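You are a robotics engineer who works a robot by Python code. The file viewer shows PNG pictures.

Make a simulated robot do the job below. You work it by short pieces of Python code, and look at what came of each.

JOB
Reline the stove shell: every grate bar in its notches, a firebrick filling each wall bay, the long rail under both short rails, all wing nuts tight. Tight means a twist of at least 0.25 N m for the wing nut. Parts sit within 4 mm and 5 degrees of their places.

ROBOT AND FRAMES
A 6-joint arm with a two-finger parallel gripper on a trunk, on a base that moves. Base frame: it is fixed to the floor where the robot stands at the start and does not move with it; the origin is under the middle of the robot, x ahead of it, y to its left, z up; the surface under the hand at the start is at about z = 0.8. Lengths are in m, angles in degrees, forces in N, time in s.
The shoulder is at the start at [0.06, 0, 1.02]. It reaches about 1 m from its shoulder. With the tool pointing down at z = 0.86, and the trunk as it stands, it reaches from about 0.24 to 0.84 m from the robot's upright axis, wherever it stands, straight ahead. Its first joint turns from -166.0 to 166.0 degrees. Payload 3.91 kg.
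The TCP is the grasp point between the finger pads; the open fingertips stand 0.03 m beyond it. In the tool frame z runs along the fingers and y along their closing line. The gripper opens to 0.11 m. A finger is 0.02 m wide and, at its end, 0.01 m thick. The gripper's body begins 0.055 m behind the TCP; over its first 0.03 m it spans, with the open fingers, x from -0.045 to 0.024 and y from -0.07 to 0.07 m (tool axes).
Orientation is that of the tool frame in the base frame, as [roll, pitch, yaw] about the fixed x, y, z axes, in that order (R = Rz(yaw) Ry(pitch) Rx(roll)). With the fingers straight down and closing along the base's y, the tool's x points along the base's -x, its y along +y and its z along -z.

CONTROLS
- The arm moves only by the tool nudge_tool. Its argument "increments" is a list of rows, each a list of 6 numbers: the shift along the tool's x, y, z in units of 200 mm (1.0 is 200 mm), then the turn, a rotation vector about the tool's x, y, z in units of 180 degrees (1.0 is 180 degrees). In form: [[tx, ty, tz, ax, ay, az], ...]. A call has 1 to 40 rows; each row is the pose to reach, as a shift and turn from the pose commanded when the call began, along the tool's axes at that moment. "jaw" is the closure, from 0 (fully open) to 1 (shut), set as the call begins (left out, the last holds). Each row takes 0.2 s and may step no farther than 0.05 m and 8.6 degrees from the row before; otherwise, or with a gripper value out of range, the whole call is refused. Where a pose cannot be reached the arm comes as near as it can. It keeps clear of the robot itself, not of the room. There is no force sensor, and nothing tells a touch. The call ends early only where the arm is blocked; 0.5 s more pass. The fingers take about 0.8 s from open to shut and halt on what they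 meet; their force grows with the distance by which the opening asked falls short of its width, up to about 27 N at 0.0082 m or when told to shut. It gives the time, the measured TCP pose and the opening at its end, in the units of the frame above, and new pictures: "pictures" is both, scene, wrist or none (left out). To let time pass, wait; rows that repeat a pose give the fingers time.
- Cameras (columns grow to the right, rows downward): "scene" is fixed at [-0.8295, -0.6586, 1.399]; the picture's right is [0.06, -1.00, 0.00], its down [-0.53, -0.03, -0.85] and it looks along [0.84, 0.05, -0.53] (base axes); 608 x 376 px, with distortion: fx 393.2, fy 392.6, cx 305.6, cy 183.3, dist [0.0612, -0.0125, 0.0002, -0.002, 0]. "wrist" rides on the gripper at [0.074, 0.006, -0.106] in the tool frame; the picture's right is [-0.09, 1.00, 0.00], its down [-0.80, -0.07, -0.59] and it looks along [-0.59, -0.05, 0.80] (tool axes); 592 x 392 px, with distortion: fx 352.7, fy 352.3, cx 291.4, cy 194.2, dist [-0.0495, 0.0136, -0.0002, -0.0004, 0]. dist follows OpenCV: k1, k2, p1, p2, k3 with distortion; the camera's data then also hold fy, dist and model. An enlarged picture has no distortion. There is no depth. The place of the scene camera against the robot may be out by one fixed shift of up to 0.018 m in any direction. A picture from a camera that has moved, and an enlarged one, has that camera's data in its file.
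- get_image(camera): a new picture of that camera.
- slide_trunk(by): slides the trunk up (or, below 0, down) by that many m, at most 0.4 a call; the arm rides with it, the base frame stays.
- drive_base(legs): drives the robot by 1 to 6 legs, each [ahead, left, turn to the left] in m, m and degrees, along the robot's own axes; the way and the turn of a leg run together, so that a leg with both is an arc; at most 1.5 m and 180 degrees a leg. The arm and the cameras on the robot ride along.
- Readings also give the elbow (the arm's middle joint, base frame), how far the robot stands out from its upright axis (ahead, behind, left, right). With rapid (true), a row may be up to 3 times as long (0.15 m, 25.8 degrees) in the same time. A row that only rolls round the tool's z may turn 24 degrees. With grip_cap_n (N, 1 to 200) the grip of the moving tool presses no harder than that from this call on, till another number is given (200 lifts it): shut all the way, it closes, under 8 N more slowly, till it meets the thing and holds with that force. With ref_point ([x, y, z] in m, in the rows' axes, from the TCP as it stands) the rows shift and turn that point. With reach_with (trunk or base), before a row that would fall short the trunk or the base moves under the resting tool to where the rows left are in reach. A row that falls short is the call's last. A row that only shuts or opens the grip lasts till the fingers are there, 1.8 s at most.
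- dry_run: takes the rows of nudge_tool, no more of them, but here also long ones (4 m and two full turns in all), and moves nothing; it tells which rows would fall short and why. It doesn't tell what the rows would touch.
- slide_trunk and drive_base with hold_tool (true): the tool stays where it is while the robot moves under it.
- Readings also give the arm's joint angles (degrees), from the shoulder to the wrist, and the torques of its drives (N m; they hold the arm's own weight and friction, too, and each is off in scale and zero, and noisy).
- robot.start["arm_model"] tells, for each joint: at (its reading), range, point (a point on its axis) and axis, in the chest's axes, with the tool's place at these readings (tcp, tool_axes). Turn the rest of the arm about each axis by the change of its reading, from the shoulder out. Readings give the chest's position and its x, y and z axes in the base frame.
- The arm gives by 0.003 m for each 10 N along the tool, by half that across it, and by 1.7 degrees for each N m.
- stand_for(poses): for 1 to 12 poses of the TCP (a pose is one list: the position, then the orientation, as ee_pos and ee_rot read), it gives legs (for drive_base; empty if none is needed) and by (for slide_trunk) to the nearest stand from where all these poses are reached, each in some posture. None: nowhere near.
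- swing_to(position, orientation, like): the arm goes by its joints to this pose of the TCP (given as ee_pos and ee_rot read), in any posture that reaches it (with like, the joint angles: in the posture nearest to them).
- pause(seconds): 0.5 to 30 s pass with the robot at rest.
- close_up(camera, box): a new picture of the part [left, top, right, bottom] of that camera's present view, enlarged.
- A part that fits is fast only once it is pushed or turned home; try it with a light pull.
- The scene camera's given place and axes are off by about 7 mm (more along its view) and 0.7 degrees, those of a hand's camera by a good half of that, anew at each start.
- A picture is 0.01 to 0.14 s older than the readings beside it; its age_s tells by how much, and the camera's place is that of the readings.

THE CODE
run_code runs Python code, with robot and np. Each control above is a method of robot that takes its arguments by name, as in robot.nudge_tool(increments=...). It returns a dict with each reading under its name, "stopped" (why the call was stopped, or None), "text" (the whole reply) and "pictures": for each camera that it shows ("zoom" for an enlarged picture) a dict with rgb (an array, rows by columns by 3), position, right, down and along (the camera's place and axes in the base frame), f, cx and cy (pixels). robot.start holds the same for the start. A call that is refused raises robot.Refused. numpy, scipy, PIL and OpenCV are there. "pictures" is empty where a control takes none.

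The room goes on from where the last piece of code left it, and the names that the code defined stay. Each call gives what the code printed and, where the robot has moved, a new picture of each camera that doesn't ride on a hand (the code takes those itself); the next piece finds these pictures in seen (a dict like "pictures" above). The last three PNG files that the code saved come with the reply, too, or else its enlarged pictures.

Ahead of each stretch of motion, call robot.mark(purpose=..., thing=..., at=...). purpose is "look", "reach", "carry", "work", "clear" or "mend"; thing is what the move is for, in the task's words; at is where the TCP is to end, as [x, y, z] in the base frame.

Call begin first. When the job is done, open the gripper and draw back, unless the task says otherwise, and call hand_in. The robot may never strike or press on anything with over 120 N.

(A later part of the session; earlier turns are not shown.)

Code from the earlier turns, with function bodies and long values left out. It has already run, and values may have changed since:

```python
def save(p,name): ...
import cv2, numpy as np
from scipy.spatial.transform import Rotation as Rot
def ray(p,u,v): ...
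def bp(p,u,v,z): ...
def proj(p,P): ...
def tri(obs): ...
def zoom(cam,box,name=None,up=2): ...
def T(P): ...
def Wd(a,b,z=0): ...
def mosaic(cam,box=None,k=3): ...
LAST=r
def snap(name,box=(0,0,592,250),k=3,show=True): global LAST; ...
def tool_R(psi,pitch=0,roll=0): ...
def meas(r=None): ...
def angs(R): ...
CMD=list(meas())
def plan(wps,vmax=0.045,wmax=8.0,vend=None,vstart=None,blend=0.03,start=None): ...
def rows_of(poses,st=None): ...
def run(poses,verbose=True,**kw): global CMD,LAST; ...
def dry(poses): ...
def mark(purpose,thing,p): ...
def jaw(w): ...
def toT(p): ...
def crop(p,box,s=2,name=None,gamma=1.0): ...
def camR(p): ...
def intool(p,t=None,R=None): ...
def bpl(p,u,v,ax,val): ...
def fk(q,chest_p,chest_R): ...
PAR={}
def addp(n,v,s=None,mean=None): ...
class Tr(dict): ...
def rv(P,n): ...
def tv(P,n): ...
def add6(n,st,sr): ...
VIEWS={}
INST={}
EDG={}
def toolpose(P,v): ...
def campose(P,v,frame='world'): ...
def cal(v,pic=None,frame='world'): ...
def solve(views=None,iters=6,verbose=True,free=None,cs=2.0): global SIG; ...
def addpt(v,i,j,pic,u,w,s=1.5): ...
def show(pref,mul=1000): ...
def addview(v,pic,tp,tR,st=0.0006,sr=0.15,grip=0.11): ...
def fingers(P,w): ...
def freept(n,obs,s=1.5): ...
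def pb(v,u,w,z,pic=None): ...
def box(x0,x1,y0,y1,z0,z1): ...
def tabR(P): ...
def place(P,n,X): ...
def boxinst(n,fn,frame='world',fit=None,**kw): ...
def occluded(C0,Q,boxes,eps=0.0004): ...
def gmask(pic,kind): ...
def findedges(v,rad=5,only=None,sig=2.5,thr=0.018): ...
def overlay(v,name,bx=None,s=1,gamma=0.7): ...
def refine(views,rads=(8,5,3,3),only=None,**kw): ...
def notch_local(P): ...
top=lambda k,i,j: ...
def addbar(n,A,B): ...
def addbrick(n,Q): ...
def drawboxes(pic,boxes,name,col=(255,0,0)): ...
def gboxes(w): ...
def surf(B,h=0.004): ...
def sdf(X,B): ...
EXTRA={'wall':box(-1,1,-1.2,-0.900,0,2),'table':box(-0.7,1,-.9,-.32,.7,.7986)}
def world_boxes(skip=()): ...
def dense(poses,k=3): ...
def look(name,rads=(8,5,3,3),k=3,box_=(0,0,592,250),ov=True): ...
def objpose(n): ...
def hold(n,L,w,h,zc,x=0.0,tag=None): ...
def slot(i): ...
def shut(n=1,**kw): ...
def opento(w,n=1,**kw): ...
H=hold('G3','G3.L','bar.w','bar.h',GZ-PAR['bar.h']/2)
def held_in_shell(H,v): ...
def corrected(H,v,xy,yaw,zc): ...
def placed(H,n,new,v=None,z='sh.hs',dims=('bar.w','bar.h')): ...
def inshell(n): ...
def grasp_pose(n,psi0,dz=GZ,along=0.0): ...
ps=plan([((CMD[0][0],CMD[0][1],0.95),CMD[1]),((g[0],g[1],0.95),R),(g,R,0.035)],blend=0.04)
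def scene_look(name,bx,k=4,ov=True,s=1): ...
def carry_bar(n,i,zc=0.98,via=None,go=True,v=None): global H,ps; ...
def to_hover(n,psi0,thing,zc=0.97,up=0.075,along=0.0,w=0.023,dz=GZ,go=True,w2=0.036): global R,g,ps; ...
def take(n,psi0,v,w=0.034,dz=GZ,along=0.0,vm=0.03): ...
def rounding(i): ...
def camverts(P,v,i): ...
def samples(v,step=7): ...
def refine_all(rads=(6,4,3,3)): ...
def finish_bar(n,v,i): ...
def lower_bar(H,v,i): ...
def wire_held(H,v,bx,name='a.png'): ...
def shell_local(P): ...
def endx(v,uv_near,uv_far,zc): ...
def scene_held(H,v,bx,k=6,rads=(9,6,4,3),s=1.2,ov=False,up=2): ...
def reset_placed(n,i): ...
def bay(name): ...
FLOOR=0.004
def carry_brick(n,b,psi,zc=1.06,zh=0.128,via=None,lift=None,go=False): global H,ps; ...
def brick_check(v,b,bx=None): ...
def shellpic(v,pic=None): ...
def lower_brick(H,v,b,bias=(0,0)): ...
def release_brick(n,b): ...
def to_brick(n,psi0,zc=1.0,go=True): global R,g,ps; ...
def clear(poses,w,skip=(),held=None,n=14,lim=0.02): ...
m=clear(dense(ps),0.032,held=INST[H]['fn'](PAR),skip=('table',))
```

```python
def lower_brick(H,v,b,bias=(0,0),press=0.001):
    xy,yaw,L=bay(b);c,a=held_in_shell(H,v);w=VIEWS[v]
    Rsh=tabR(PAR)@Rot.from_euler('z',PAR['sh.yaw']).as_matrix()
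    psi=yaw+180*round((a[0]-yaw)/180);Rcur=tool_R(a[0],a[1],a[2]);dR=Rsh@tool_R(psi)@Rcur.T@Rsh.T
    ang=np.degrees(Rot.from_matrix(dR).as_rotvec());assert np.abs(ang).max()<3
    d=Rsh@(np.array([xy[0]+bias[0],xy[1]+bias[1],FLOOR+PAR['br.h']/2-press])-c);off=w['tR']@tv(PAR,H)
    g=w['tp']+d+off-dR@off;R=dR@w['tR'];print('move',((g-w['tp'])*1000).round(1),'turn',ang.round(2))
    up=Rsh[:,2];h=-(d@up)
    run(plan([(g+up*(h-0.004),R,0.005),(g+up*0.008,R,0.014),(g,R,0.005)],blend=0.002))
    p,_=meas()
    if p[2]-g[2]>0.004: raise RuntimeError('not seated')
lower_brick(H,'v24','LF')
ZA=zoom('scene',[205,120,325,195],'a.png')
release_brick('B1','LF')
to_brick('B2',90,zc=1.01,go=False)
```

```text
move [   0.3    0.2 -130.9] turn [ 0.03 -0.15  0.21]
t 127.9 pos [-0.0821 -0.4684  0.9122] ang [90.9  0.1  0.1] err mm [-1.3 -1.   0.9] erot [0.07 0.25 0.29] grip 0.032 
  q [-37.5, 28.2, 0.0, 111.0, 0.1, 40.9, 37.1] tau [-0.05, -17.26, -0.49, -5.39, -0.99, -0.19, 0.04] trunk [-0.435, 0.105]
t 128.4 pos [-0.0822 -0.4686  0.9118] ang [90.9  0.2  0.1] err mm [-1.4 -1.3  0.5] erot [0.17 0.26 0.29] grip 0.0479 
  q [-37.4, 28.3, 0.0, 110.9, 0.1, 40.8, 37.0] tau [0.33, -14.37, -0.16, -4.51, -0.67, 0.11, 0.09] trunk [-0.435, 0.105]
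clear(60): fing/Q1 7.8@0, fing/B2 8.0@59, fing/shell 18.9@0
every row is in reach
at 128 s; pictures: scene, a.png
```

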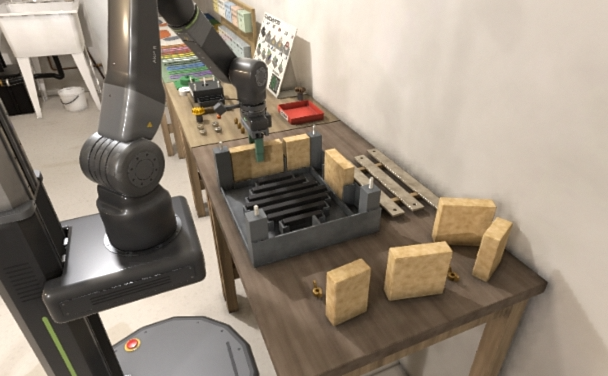

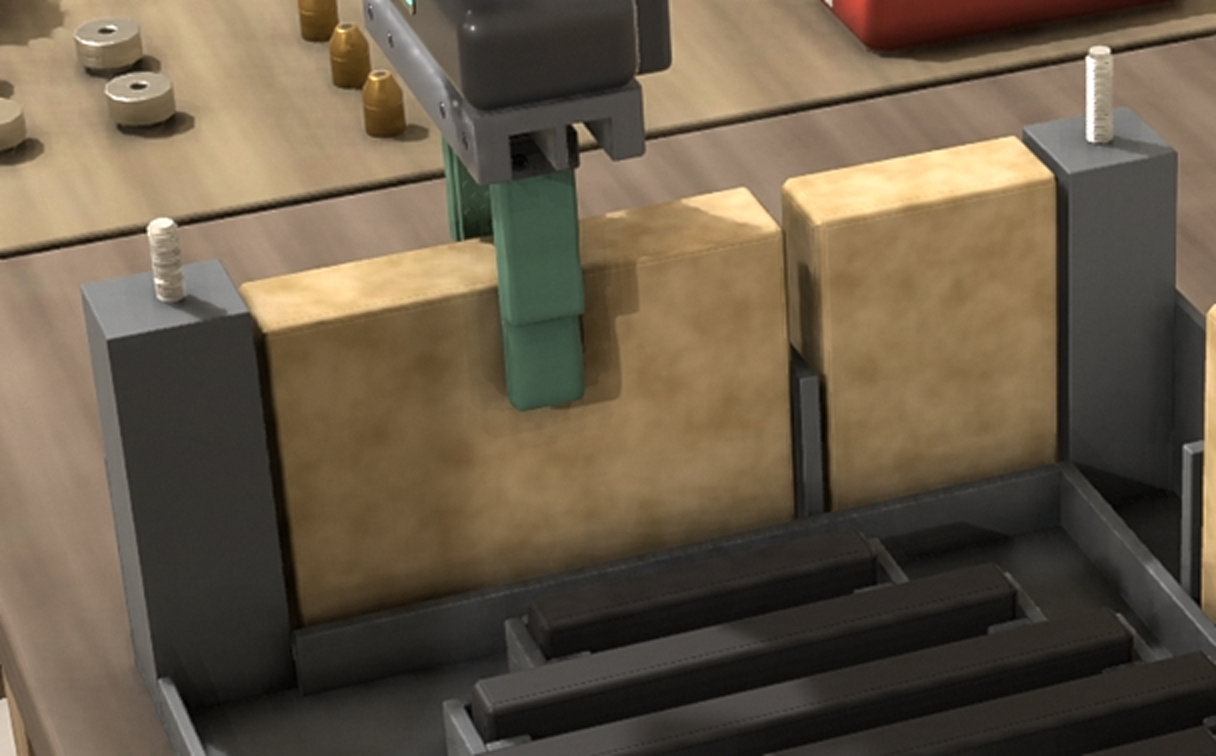

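```python
def grip_and_carry(n,b,psi,v1,v2,zc,zh,**kw):
    look(v1);show(n)
    p,y=objpose(n);tp,tR=toolpose(PAR,v1);off=tR.T@(p-tp);dy=(y-angs(tR)[0]+90)%180-90
    print('brick in tool',(off*1000).round(1),round(dy,2))
    assert abs(off[0])<.004 and abs(off[1])<.003 and abs(dy)<1.5
    shut();assert 0.029<LAST['grip_width']<0.034
    carry_brick(n,b,psi,zc=zc,zh=zh,**kw)
    m=clear(dense(ps),0.032,held=INST[H]['fn'](PAR),skip=('table',))
    if m>0.007:
        run(ps);brick_check(v2,b)
run(ps)
grip_and_carry('B2','BL',180,'v25','v26',1.065,0.129)
```

```text
t 133.4 pos [-0.6103 -0.4844  0.9063] ang [95.4 -0.1 -0.2] err mm [ 0.5 -2.2 -0.2] erot [-0.08 -0.21 -0.14] grip 0.0479 
  q [39.8, 40.5, 0.0, 88.8, 0.2, 50.8, -44.9] tau [0.04, -20.94, 0.26, -5.91, -0.76, 0.0, 0.04] trunk [-0.435, 0.105]
v25.x=0.73(0.27) v25.rx=-0.08(0.13) v25.y=-0.13(0.33) v25.ry=-0.11(0.11) v25.z=-0.24(0.45) v25.rz=-0.02(0.13)
B2.x=-611.07(0.26) B2.y=-482.17(0.29) B2.yaw=-84.39(0.17) B2.L=75.36(0.17)
brick in tool [  0.4  -1.1 107.7] 0.09
t 134.5 pos [-0.6106 -0.4846  0.9066] ang [95.8  0.3  0. ] err mm [ 0.3 -2.4  0.1] erot [0.3  0.03 0.26] grip 0.0319 
  q [39.7, 40.5, 0.0, 88.8, -0.2, 50.8, -44.8] tau [0.05, -21.3, -0.04, -4.8, -0.69, 0.17, 0.02] trunk [-0.435, 0.105]
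clear(57): held/shell 11.0@56, held/Q6 13.1@56, held/Q7 15.5@56, held/stud 16.4@56
every row is in reach
19
clear(57): held/shell 11.0@56, held/Q6 13.1@56, held/Q7 15.5@56, held/stud 16.4@56
t 139.4 pos [-0.1386 -0.6479  1.0362] ang [-179.6   -0.2   -0.1] err mm [-1.8 -0.1  0.5] erot [ 0.1 -0.2 -0. ] grip 0.0319 
  q [-19.4, 32.2, 0.0, 77.5, 0.3, 70.2, -70.7] tau [-0.27, -21.94, -0.05, -9.01, -1.23, -0.05, 0.07] trunk [-0.435, 0.105]
v26.x=-0.40(0.39) v26.rx=0.07(0.09) v26.y=-0.23(0.33) v26.ry=-0.04(0.11) v26.z=0.24(0.43) v26.rz=-0.16(0.06)
HB2.x=0.31(0.22) HB2.y=-0.13(0.10) HB2.z=51.61(0.32) HB2.rx=0.13(0.10) HB2.ry=0.04(0.27) HB2.rz=0.13(0.15)
off mm [-0.78 -0.88] foot z 129.1 ang [179.72  -0.08  -0.12]
at 139 s; pictures: scene, w_v25.png, w_v26.png, a.png
```

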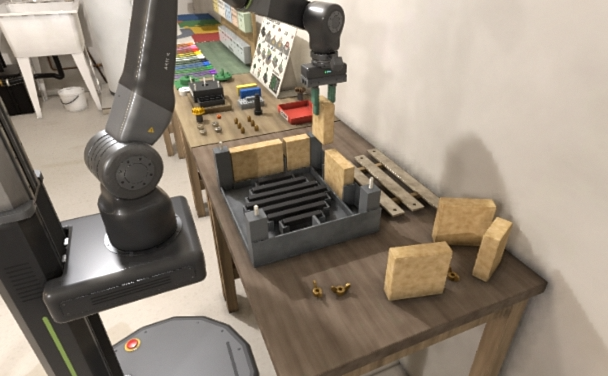

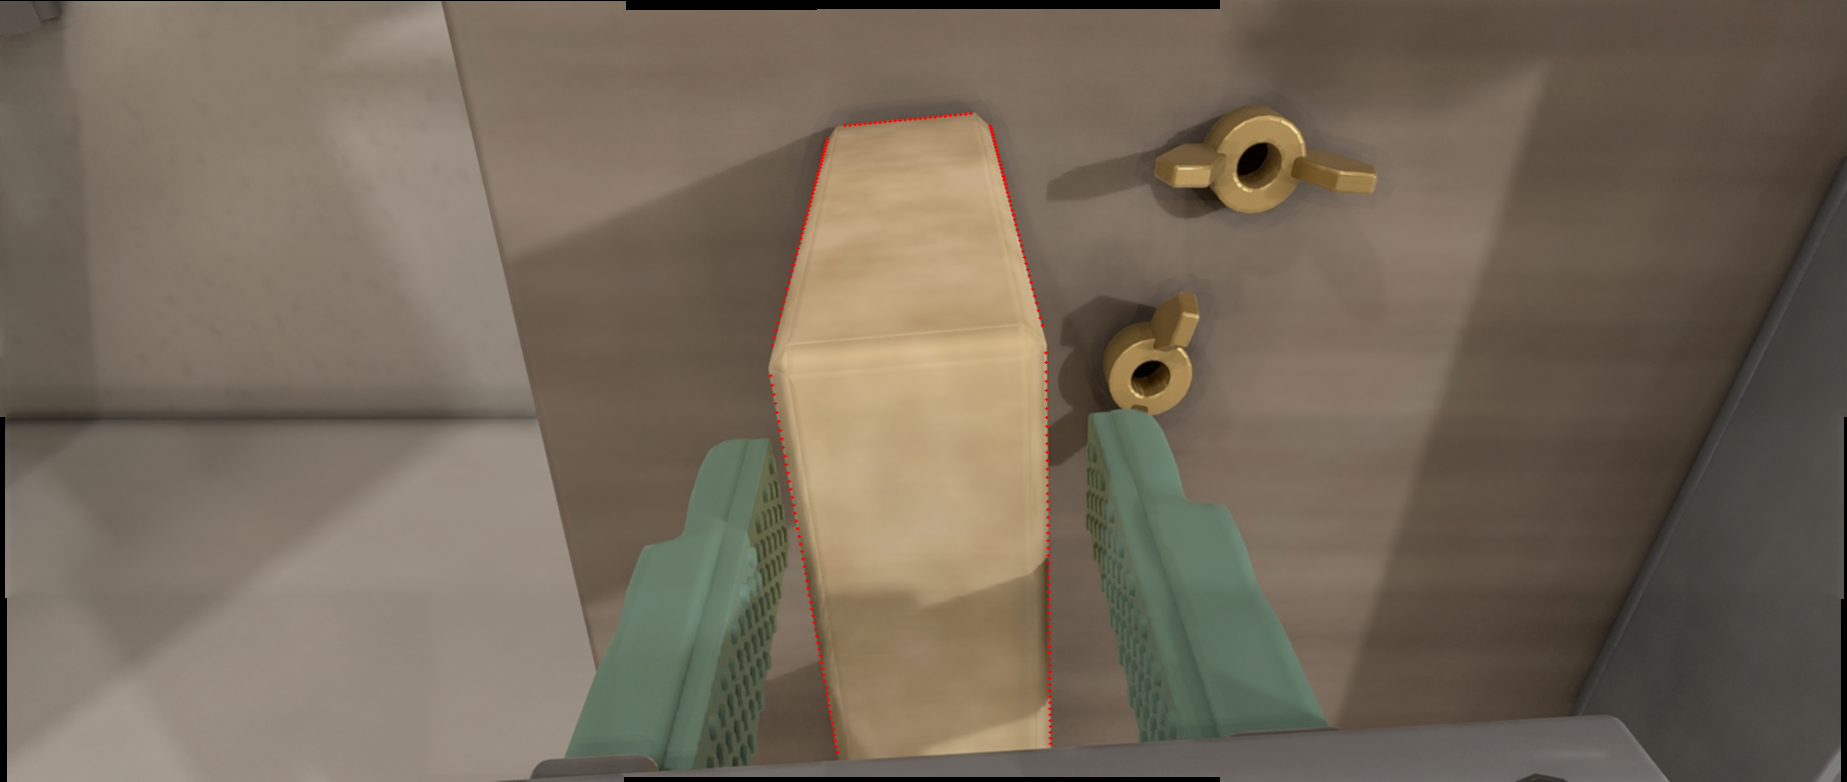

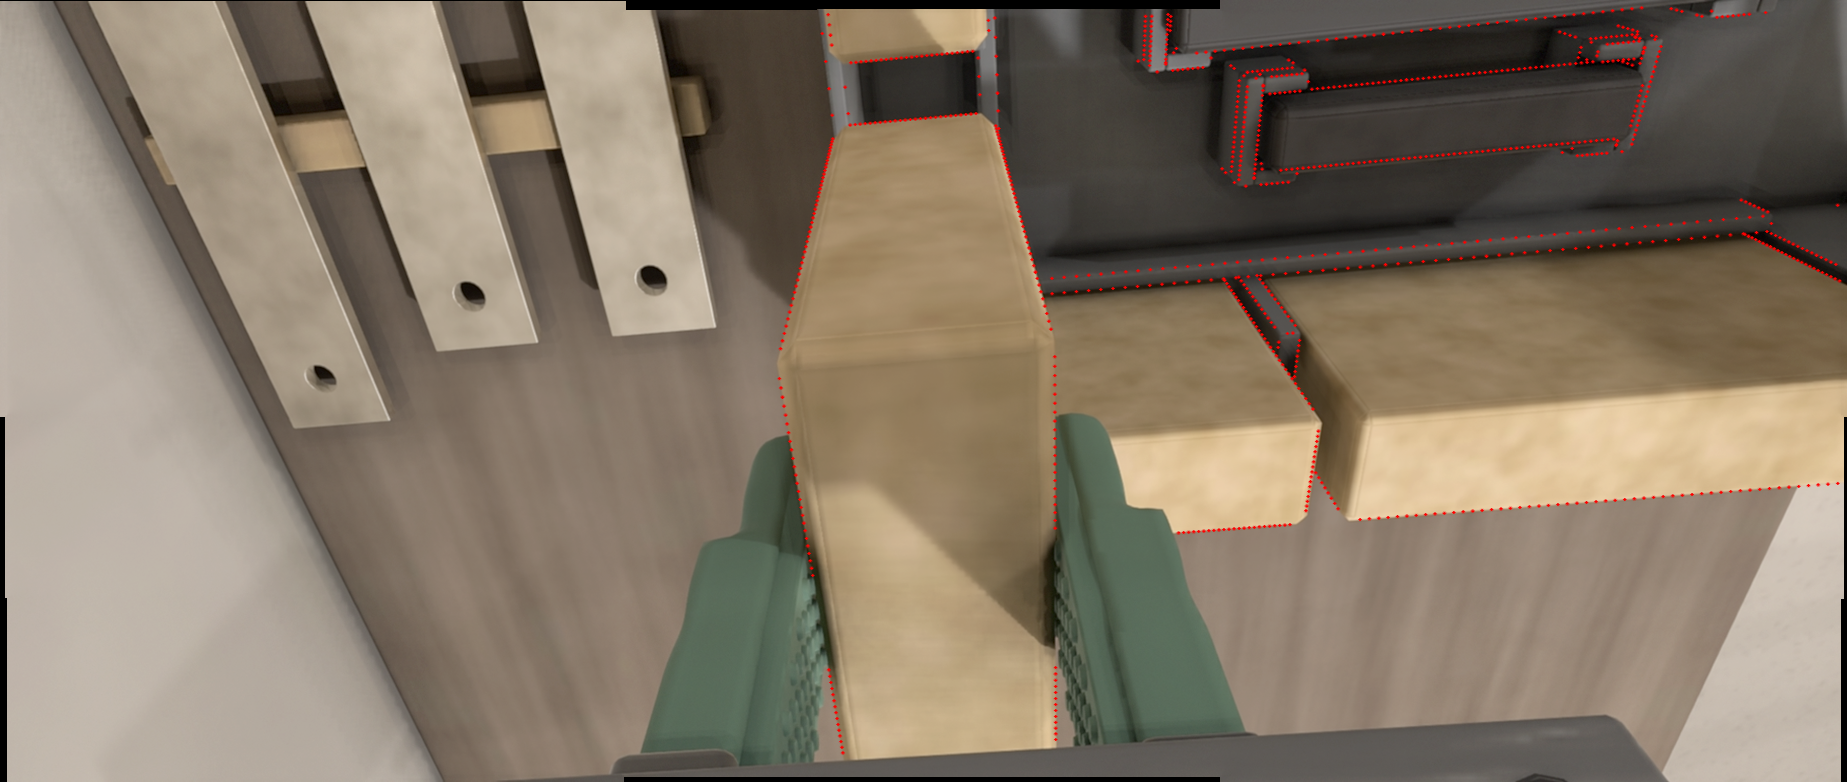

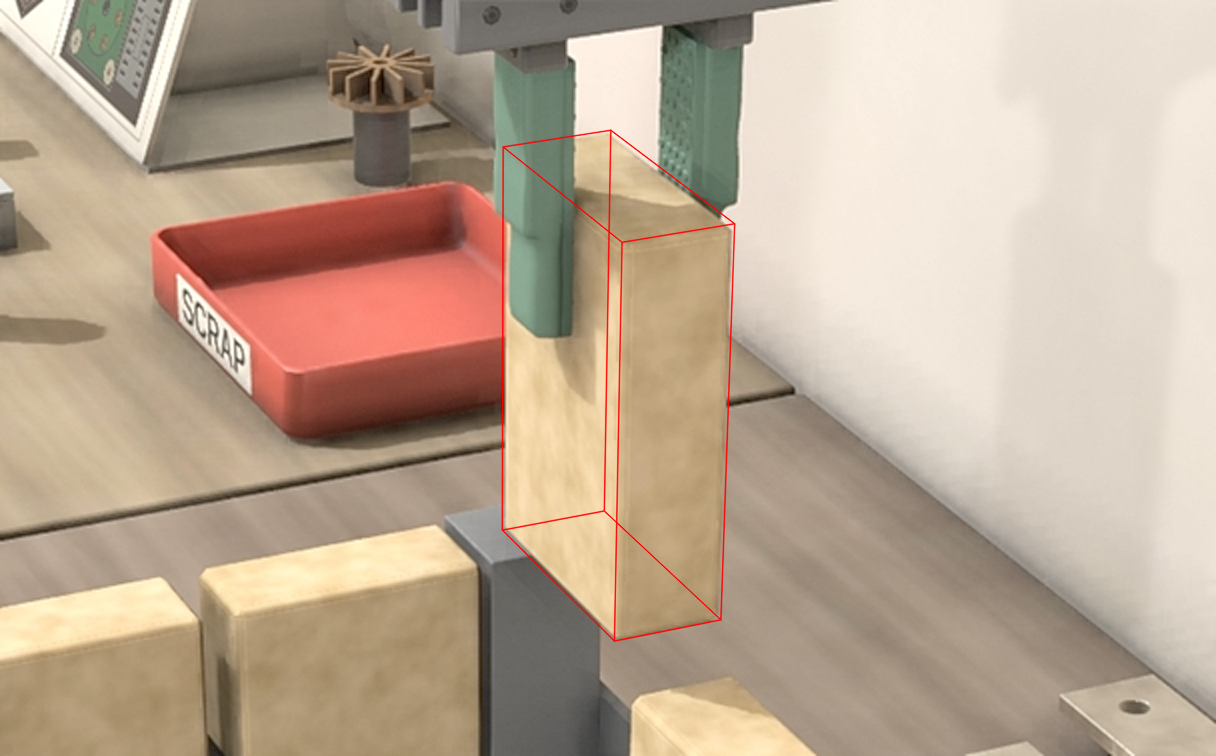

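```python
lower_brick(H,'v26','BL',press=0.0006)
ZA=zoom('scene',[265,115,385,190],'a.png')
release_brick('B2','BL')
to_brick('B3',90,zc=1.01,go=False)
```

```text
move [   0.8    0.7 -125.7] turn [-0.12  0.08  0.28]
t 141.9 pos [-0.1363 -0.6483  0.9108] ang [-179.     0.1    0.2] err mm [-0.3 -1.1  0.8] erot [-0.08  0.01  0.32] grip 0.0319 
  q [-19.7, 41.8, 0.0, 85.1, -0.2, 52.7, -70.6] tau [0.04, -23.11, -0.03, -6.36, -0.98, -0.06, 0.04] trunk [-0.435, 0.105]
t 142.4 pos [-0.1352 -0.6468  0.9109] ang [-179.     0.2    0.2] err mm [0.8 0.3 0.9] erot [-0.08  0.11  0.32] grip 0.0476 
  q [-19.7, 41.9, 0.0, 85.2, -0.3, 52.7, -70.6] tau [0.58, -21.09, 0.01, -6.19, -0.69, -0.08, 0.0] trunk [-0.435, 0.105]
clear(63): fing/Q2 7.7@0, fing/B3 8.1@56, back/stud 15.6@0, fing/shell 17.0@0
every row is in reach
at 142 s; pictures: scene, a.png
```

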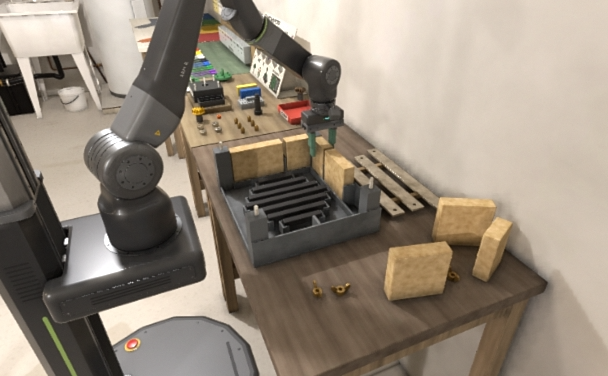

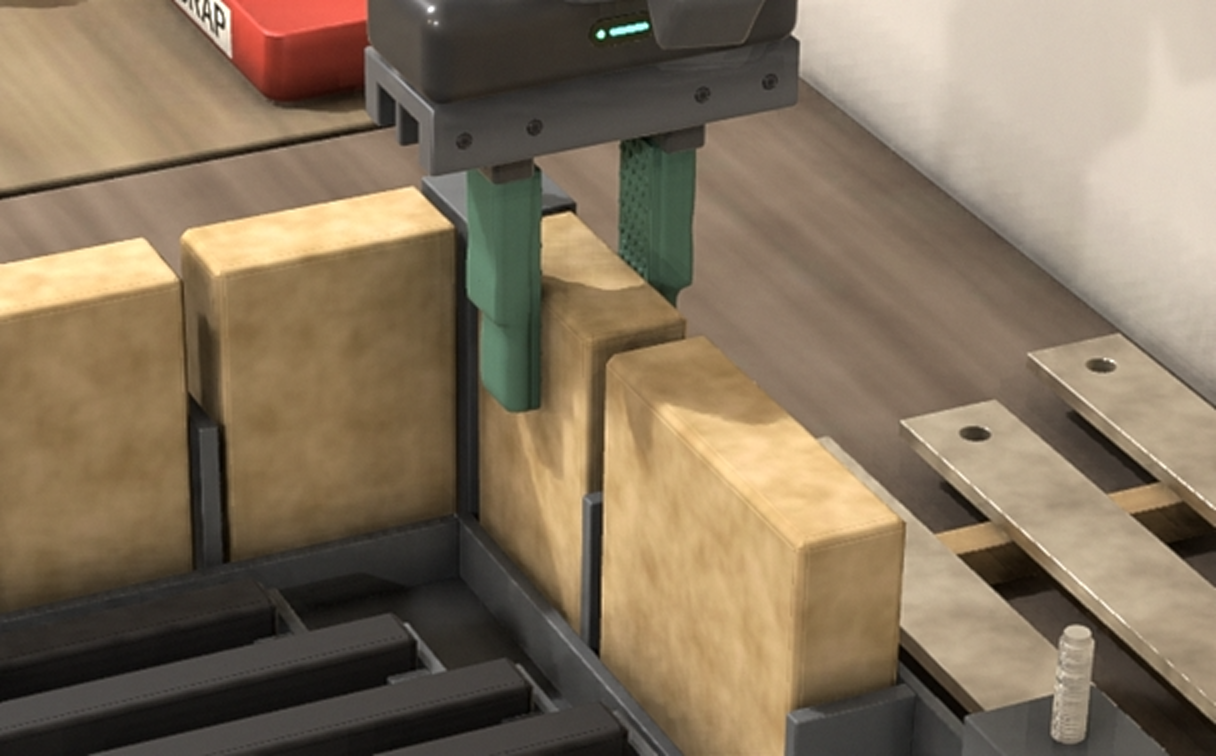

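```python
EXTRA['nut3']=box(-0.64,-0.58,-0.745,-0.71,0.798,0.822)
run(ps)
grip_and_carry('B3','RF',90,'v27','v28',1.06,0.135)
```

```text
t 147.6 pos [-0.6153 -0.6333  0.9076] ang [77.2 -0.   0.3] err mm [ 0.4 -1.2  0.7] erot [0.07 0.29 0.21] grip 0.0476 
  q [31.1, 51.8, 0.0, 66.0, -0.3, 62.1, -17.6] tau [0.1, -26.38, 0.31, -7.01, -0.83, 0.11, 0.05] trunk [-0.435, 0.105]
v27.x=0.28(0.26) v27.rx=-0.04(0.12) v27.y=0.44(0.34) v27.ry=0.09(0.10) v27.z=-0.03(0.41) v27.rz=-0.03(0.09)
B3.x=-615.74(0.25) B3.y=-632.21(0.31) B3.yaw=-103.00(0.12) B3.L=113.06(0.28)
brick in tool [ -0.5  -0.1 107.9] 0.04
t 148.6 pos [-0.6155 -0.6336  0.9077] ang [77.1  0.1  0. ] err mm [ 0.2 -1.6  0.8] erot [ 0.1  -0.02  0.11] grip 0.0319 
  q [31.2, 51.9, 0.0, 65.7, -0.1, 62.4, -17.8] tau [0.02, -25.98, 0.22, -7.39, -0.84, 0.06, 0.06] trunk [-0.435, 0.105]
clear(39): held/shell 10.9@38, held/stud 17.0@38, held/nut3 19.1@0
every row is in reach
13
clear(39): held/shell 10.9@38, held/stud 17.0@38, held/nut3 19.1@0
t 152.3 pos [-0.4037 -0.452   1.0422] ang [90.5 -0.1  0. ] err mm [-0.5 -1.4  0.8] erot [-0.1  -0.    0.09] grip 0.0319 
  q [16.1, 11.0, 0.0, 105.3, 0.0, 63.5, -16.3] tau [0.45, -12.46, 0.18, -9.81, -1.3, -0.06, -0.02] trunk [-0.435, 0.105]
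v28.x=-0.35(0.28) v28.rx=-0.09(0.07) v28.y=0.11(0.32) v28.ry=-0.17(0.07) v28.z=0.04(0.38) v28.rz=0.06(0.04)
HB3.x=0.46(0.19) HB3.y=-0.27(0.14) HB3.z=51.39(0.34) HB3.rx=0.31(0.14) HB3.ry=0.04(0.18) HB3.rz=-0.01(0.15)
off mm [-0.51  0.46] foot z 135.2 ang [90.05  0.01  0.12]
at 152 s; pictures: scene, w_v27.png, w_v28.png, a.png
```

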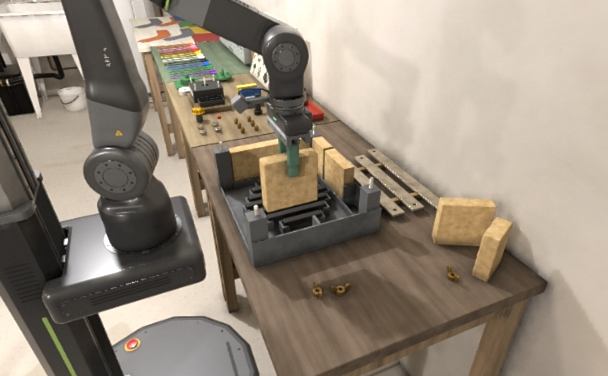

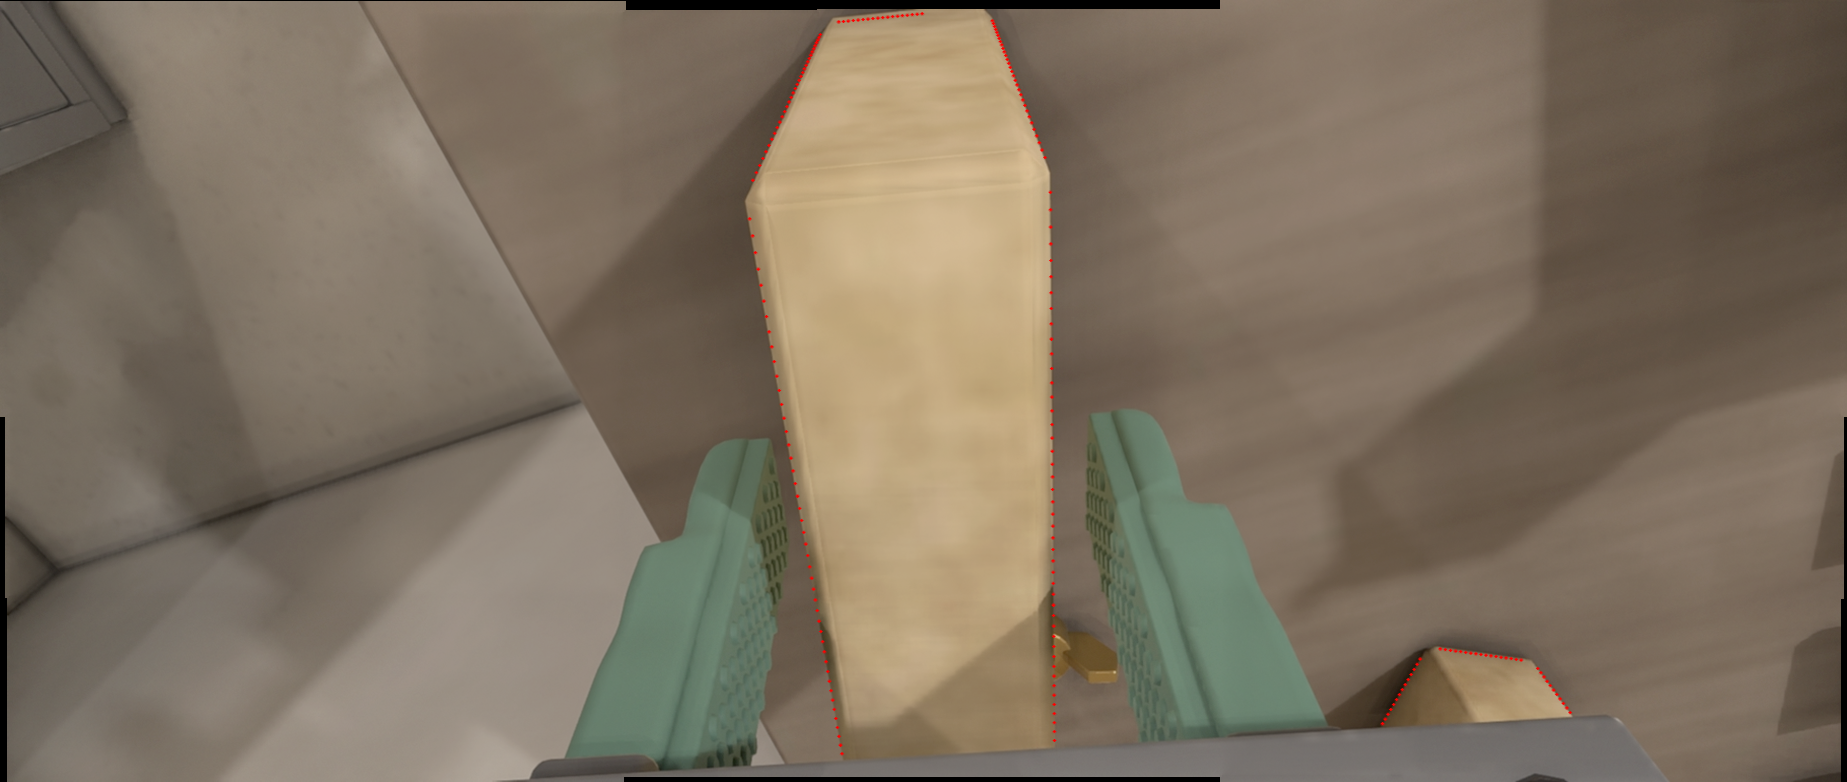

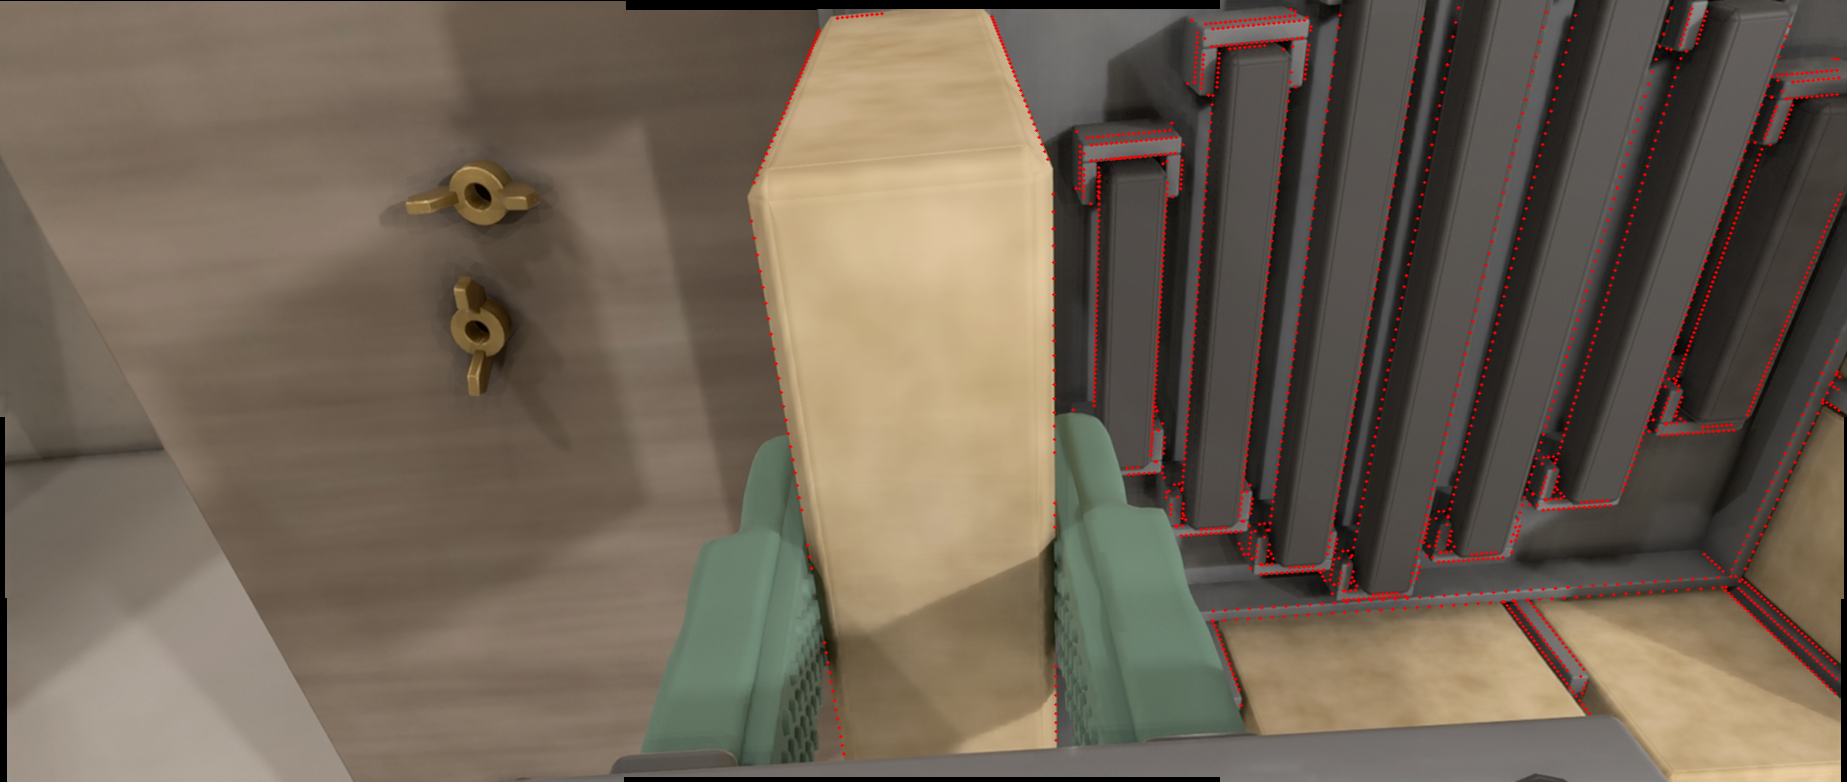

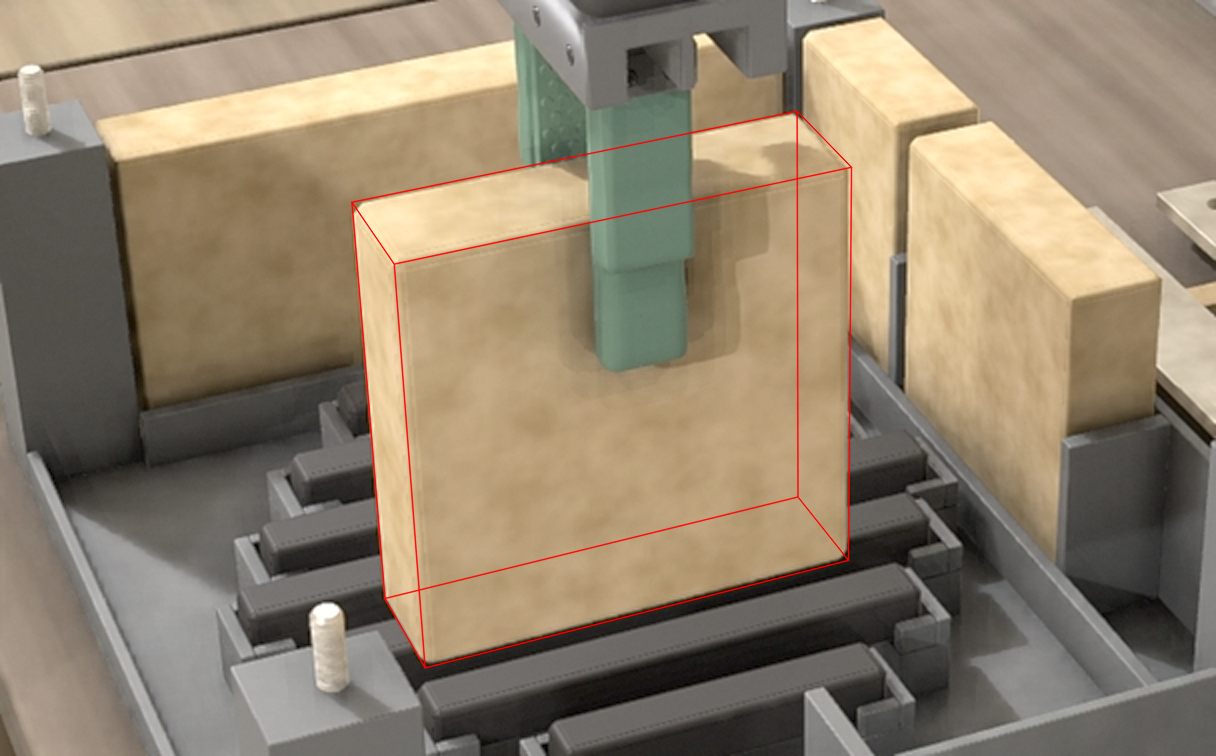

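```python
lower_brick(H,'v28','RF',press=0.0007)
ZA=zoom('scene',[235,175,365,256],'a.png')
release_brick('B3','RF')
to_brick('B4',63,zc=1.0,go=False)
```

```text
move [   0.3   -0.8 -131.9] turn [-0.01 -0.12 -0.05]
t 155.0 pos [-0.4027 -0.4528  0.9121] ang [90.6  0.  -0.1] err mm [ 0.1 -1.4  2.7] erot [0.01 0.02 0.24] grip 0.0319 
  q [16.0, 26.4, 0.0, 114.4, 0.0, 39.3, -16.0] tau [0.77, -13.9, 0.15, -4.42, -0.88, 0.15, -0.01] trunk [-0.435, 0.105]
t 155.8 pos [-0.4023 -0.454   0.9101] ang [90.6  0.1 -0.2] err mm [ 0.5 -2.6  0.7] erot [ 0.11 -0.08  0.24] grip 0.0478 
  q [16.0, 26.7, 0.0, 114.4, 0.0, 39.1, -16.0] tau [0.35, -14.25, 0.08, -4.1, -0.43, -0.07, -0.02] trunk [-0.435, 0.105]
clear(48): fing/Q3 7.7@0, fing/B4 8.0@41, fing/shell 16.7@0, wrist/wall 16.9@41
every row is in reach
at 156 s; pictures: scene, a.png
```

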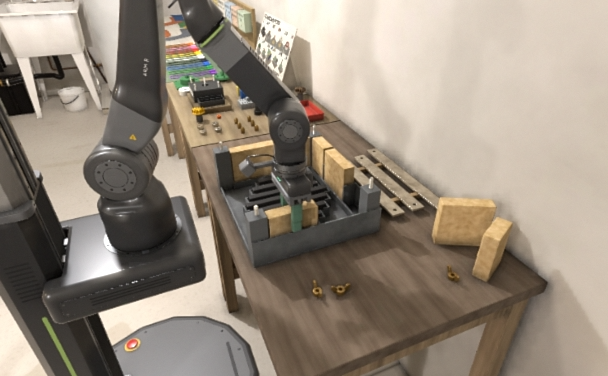

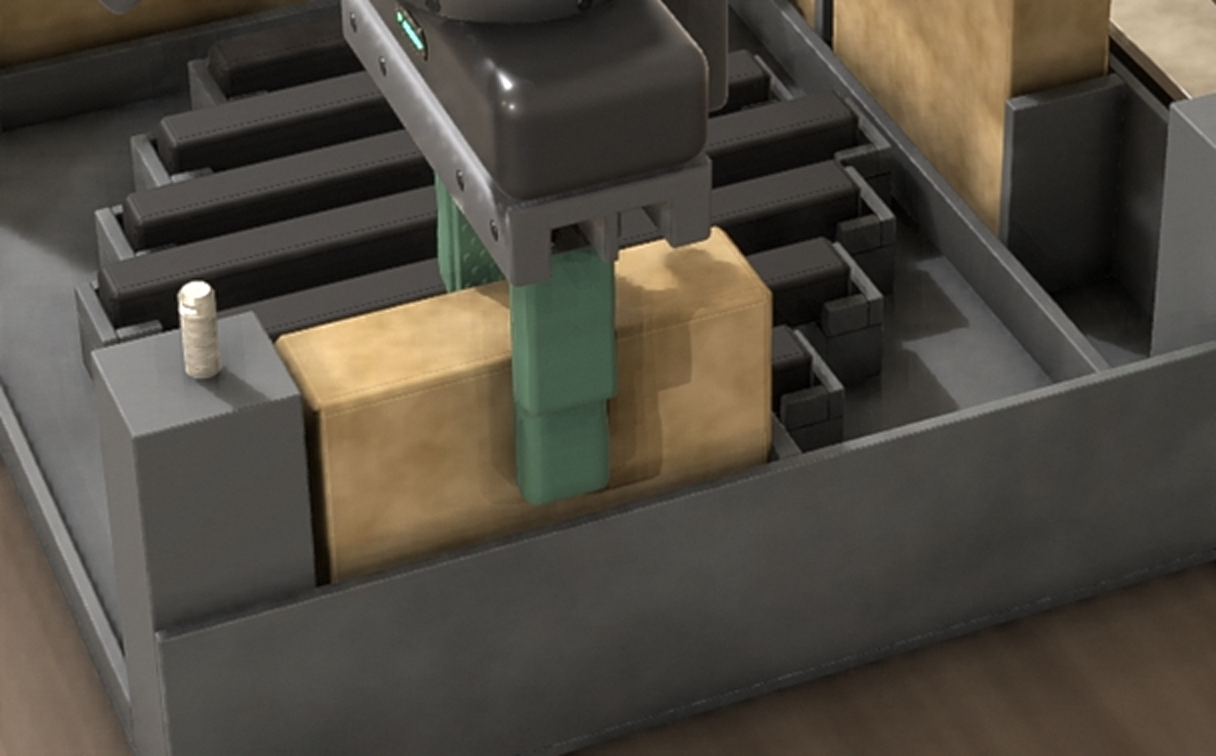

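```python
run(ps)
look('v29');show('B4')
p,y=objpose('B4');tp,tR=toolpose(PAR,'v29');print(tR.T@(p-tp)*1000,(y-angs(tR)[0]+90)%180-90)
ZA=zoom('scene',[380,70,560,260],'a.png')
```

```text
t 160.1 pos [-0.5257 -0.8222  0.9102] ang [62.9  0.   0.1] err mm [ 1.8 -1.1  2.8] erot [0.05 0.09 0.11] grip 0.0478 
  q [17.5, 67.9, 0.0, 32.3, -0.1, 79.7, 9.9] tau [0.21, -31.67, -0.09, -8.22, -0.9, 0.02, 0.04] trunk [-0.435, 0.105]
v29.x=-0.20(0.31) v29.rx=-0.06(0.11) v29.y=-0.64(0.32) v29.ry=-0.06(0.10) v29.z=0.16(0.46) v29.rz=0.03(0.11)
B4.x=-527.40(0.28) B4.y=-820.94(0.40) B4.yaw=-117.21(0.17) B4.L=113.94(0.55)
[  0.9492  -0.2553 108.2047] -0.031298053078472776
at 160 s; pictures: scene, w_v29.png, a.png
```

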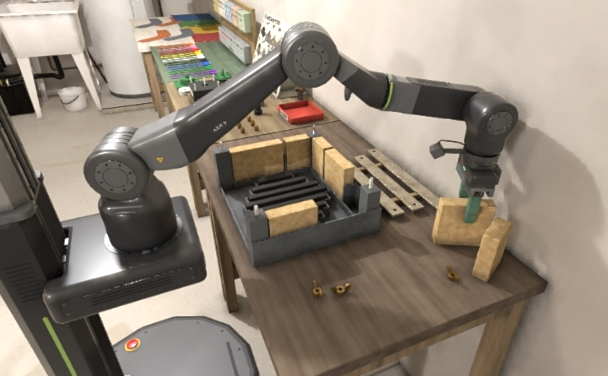

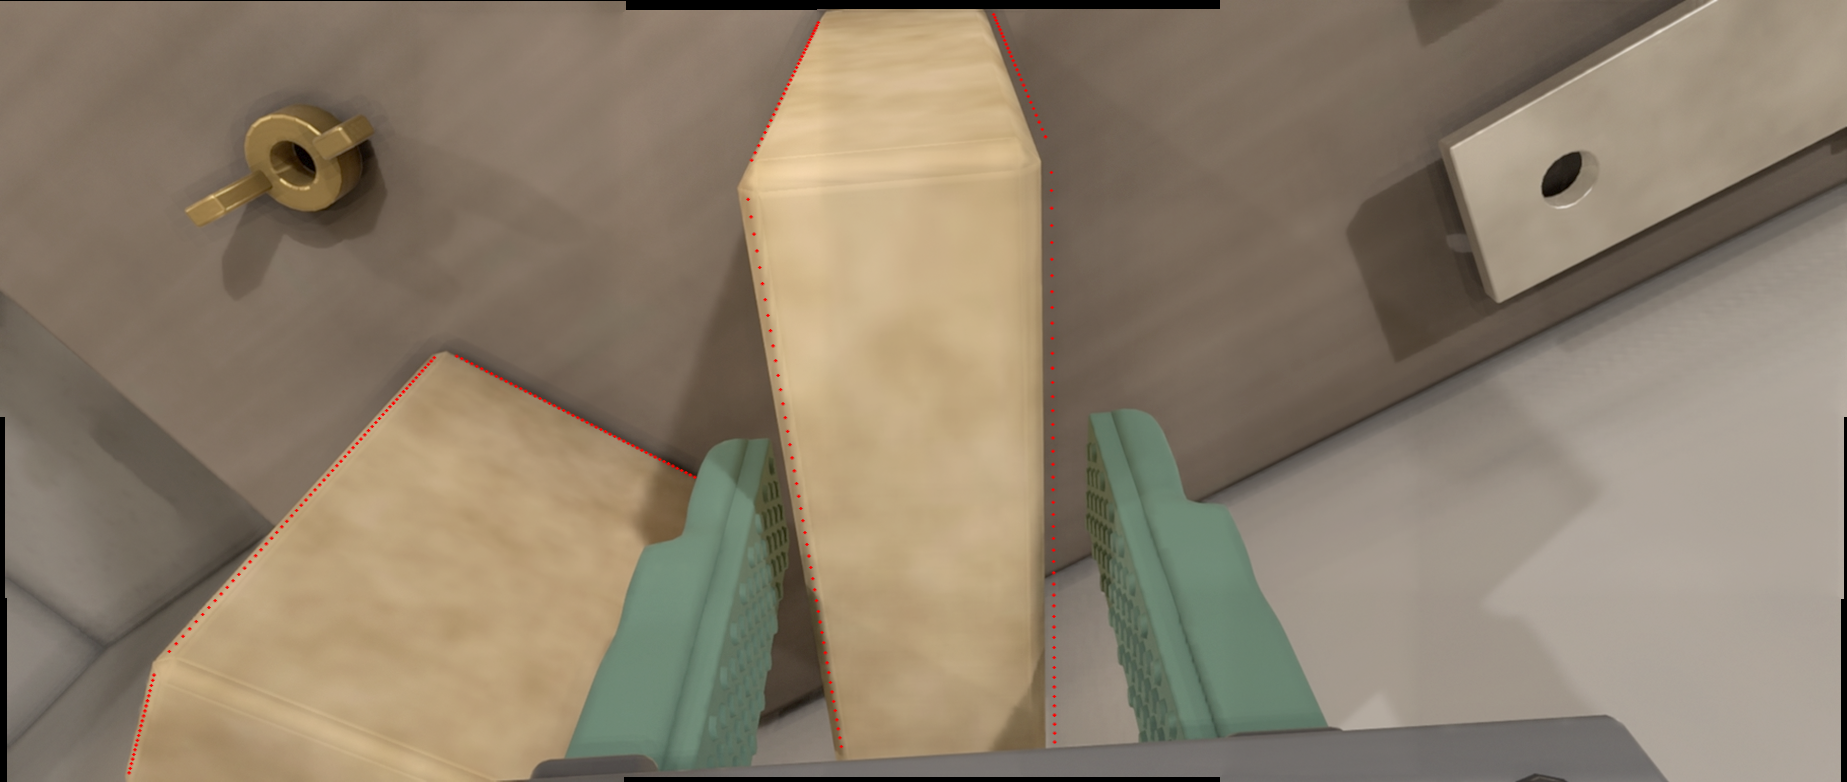

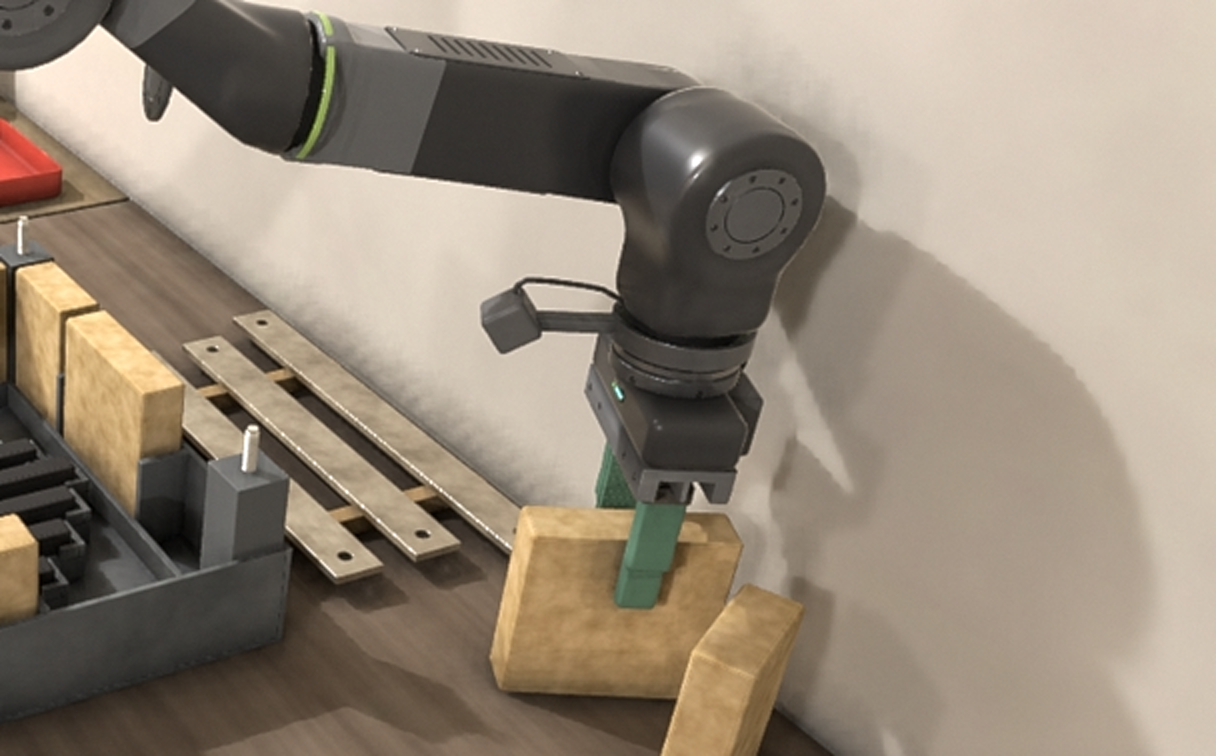

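```python
EDG.pop(('v29','B4'));VIEWS['v29']['inst'].remove('B4')
shut()
carry_brick('B4','RR',90,zc=1.055,zh=0.129,lift=0.955,via=[((-0.50,-0.63,1.055),tool_R(85))])
m=clear(dense(ps),0.032,held=INST[H]['fn'](PAR),skip=('table',))
if m>0.007:
    run(ps);brick_check('v30','RR')
```

```text
t 161.4 pos [-0.5272 -0.8232  0.9086] ang [62.9  0.2  0. ] err mm [ 0.3 -2.1  1.2] erot [ 0.18 -0.09  0.11] grip 0.0317 
  q [17.6, 68.1, 0.0, 31.9, -0.1, 80.0, 10.0] tau [-0.66, -31.7, 0.2, -8.46, -0.49, 0.03, 0.06] trunk [-0.435, 0.105]
clear(36): held/stud 1.7@29, held/shell 10.8@35, held/Q3 15.7@35, wrist/wall 16.9@0
every row is in reach
12
clear(36): held/stud 1.7@29, held/shell 10.8@35, held/Q3 15.7@35, wrist/wall 16.9@0
at 161 s; pictures: scene
```

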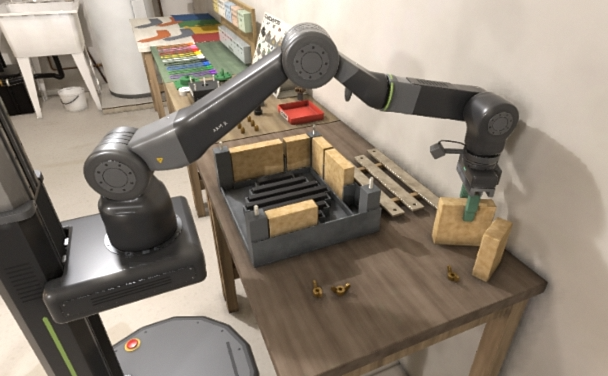

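```python
hv,Rs=ps[-1]
ps=plan([((CMD[0][0],CMD[0][1],0.955),CMD[1]),((-0.485,-0.565,1.058),Rs),((hv[0],hv[1],1.055),Rs),(hv,Rs)],blend=0.04,vmax=0.04)
m=clear(dense(ps),0.032,held=INST[H]['fn'](PAR),skip=('table',));dry(ps)
if m>0.007:
    run(ps);brick_check('v30','RR')
```

```text
clear(36): held/shell 10.8@35, held/stud 13.4@35, held/Q3 15.7@35, wrist/wall 16.9@0
every row is in reach
t 164.2 pos [-0.4023 -0.5742  1.0363] ang [90.7  0.  -0.2] err mm [ 0.  -0.2  0.6] erot [ 0.  -0.2  0.3] grip 0.0317 
  q [11.8, 25.2, 0.0, 88.2, 0.1, 66.5, -11.9] tau [0.3, -20.87, 0.23, -9.77, -1.29, 0.16, -0.03] trunk [-0.435, 0.105]
v30.x=-0.05(0.29) v30.rx=-0.11(0.09) v30.y=-0.16(0.34) v30.ry=-0.16(0.07) v30.z=-0.11(0.31) v30.rz=0.05(0.04)
HB4.x=0.58(0.18) HB4.y=0.03(0.14) HB4.z=52.43(0.30) HB4.rx=0.03(0.13) HB4.ry=-0.00(0.18) HB4.rz=0.01(0.15)
off mm [ 0.06 -0.09] foot z 127.9 ang [90.04 -0.09 -0.18]
at 164 s; pictures: scene, w_v30.png, a.png
```

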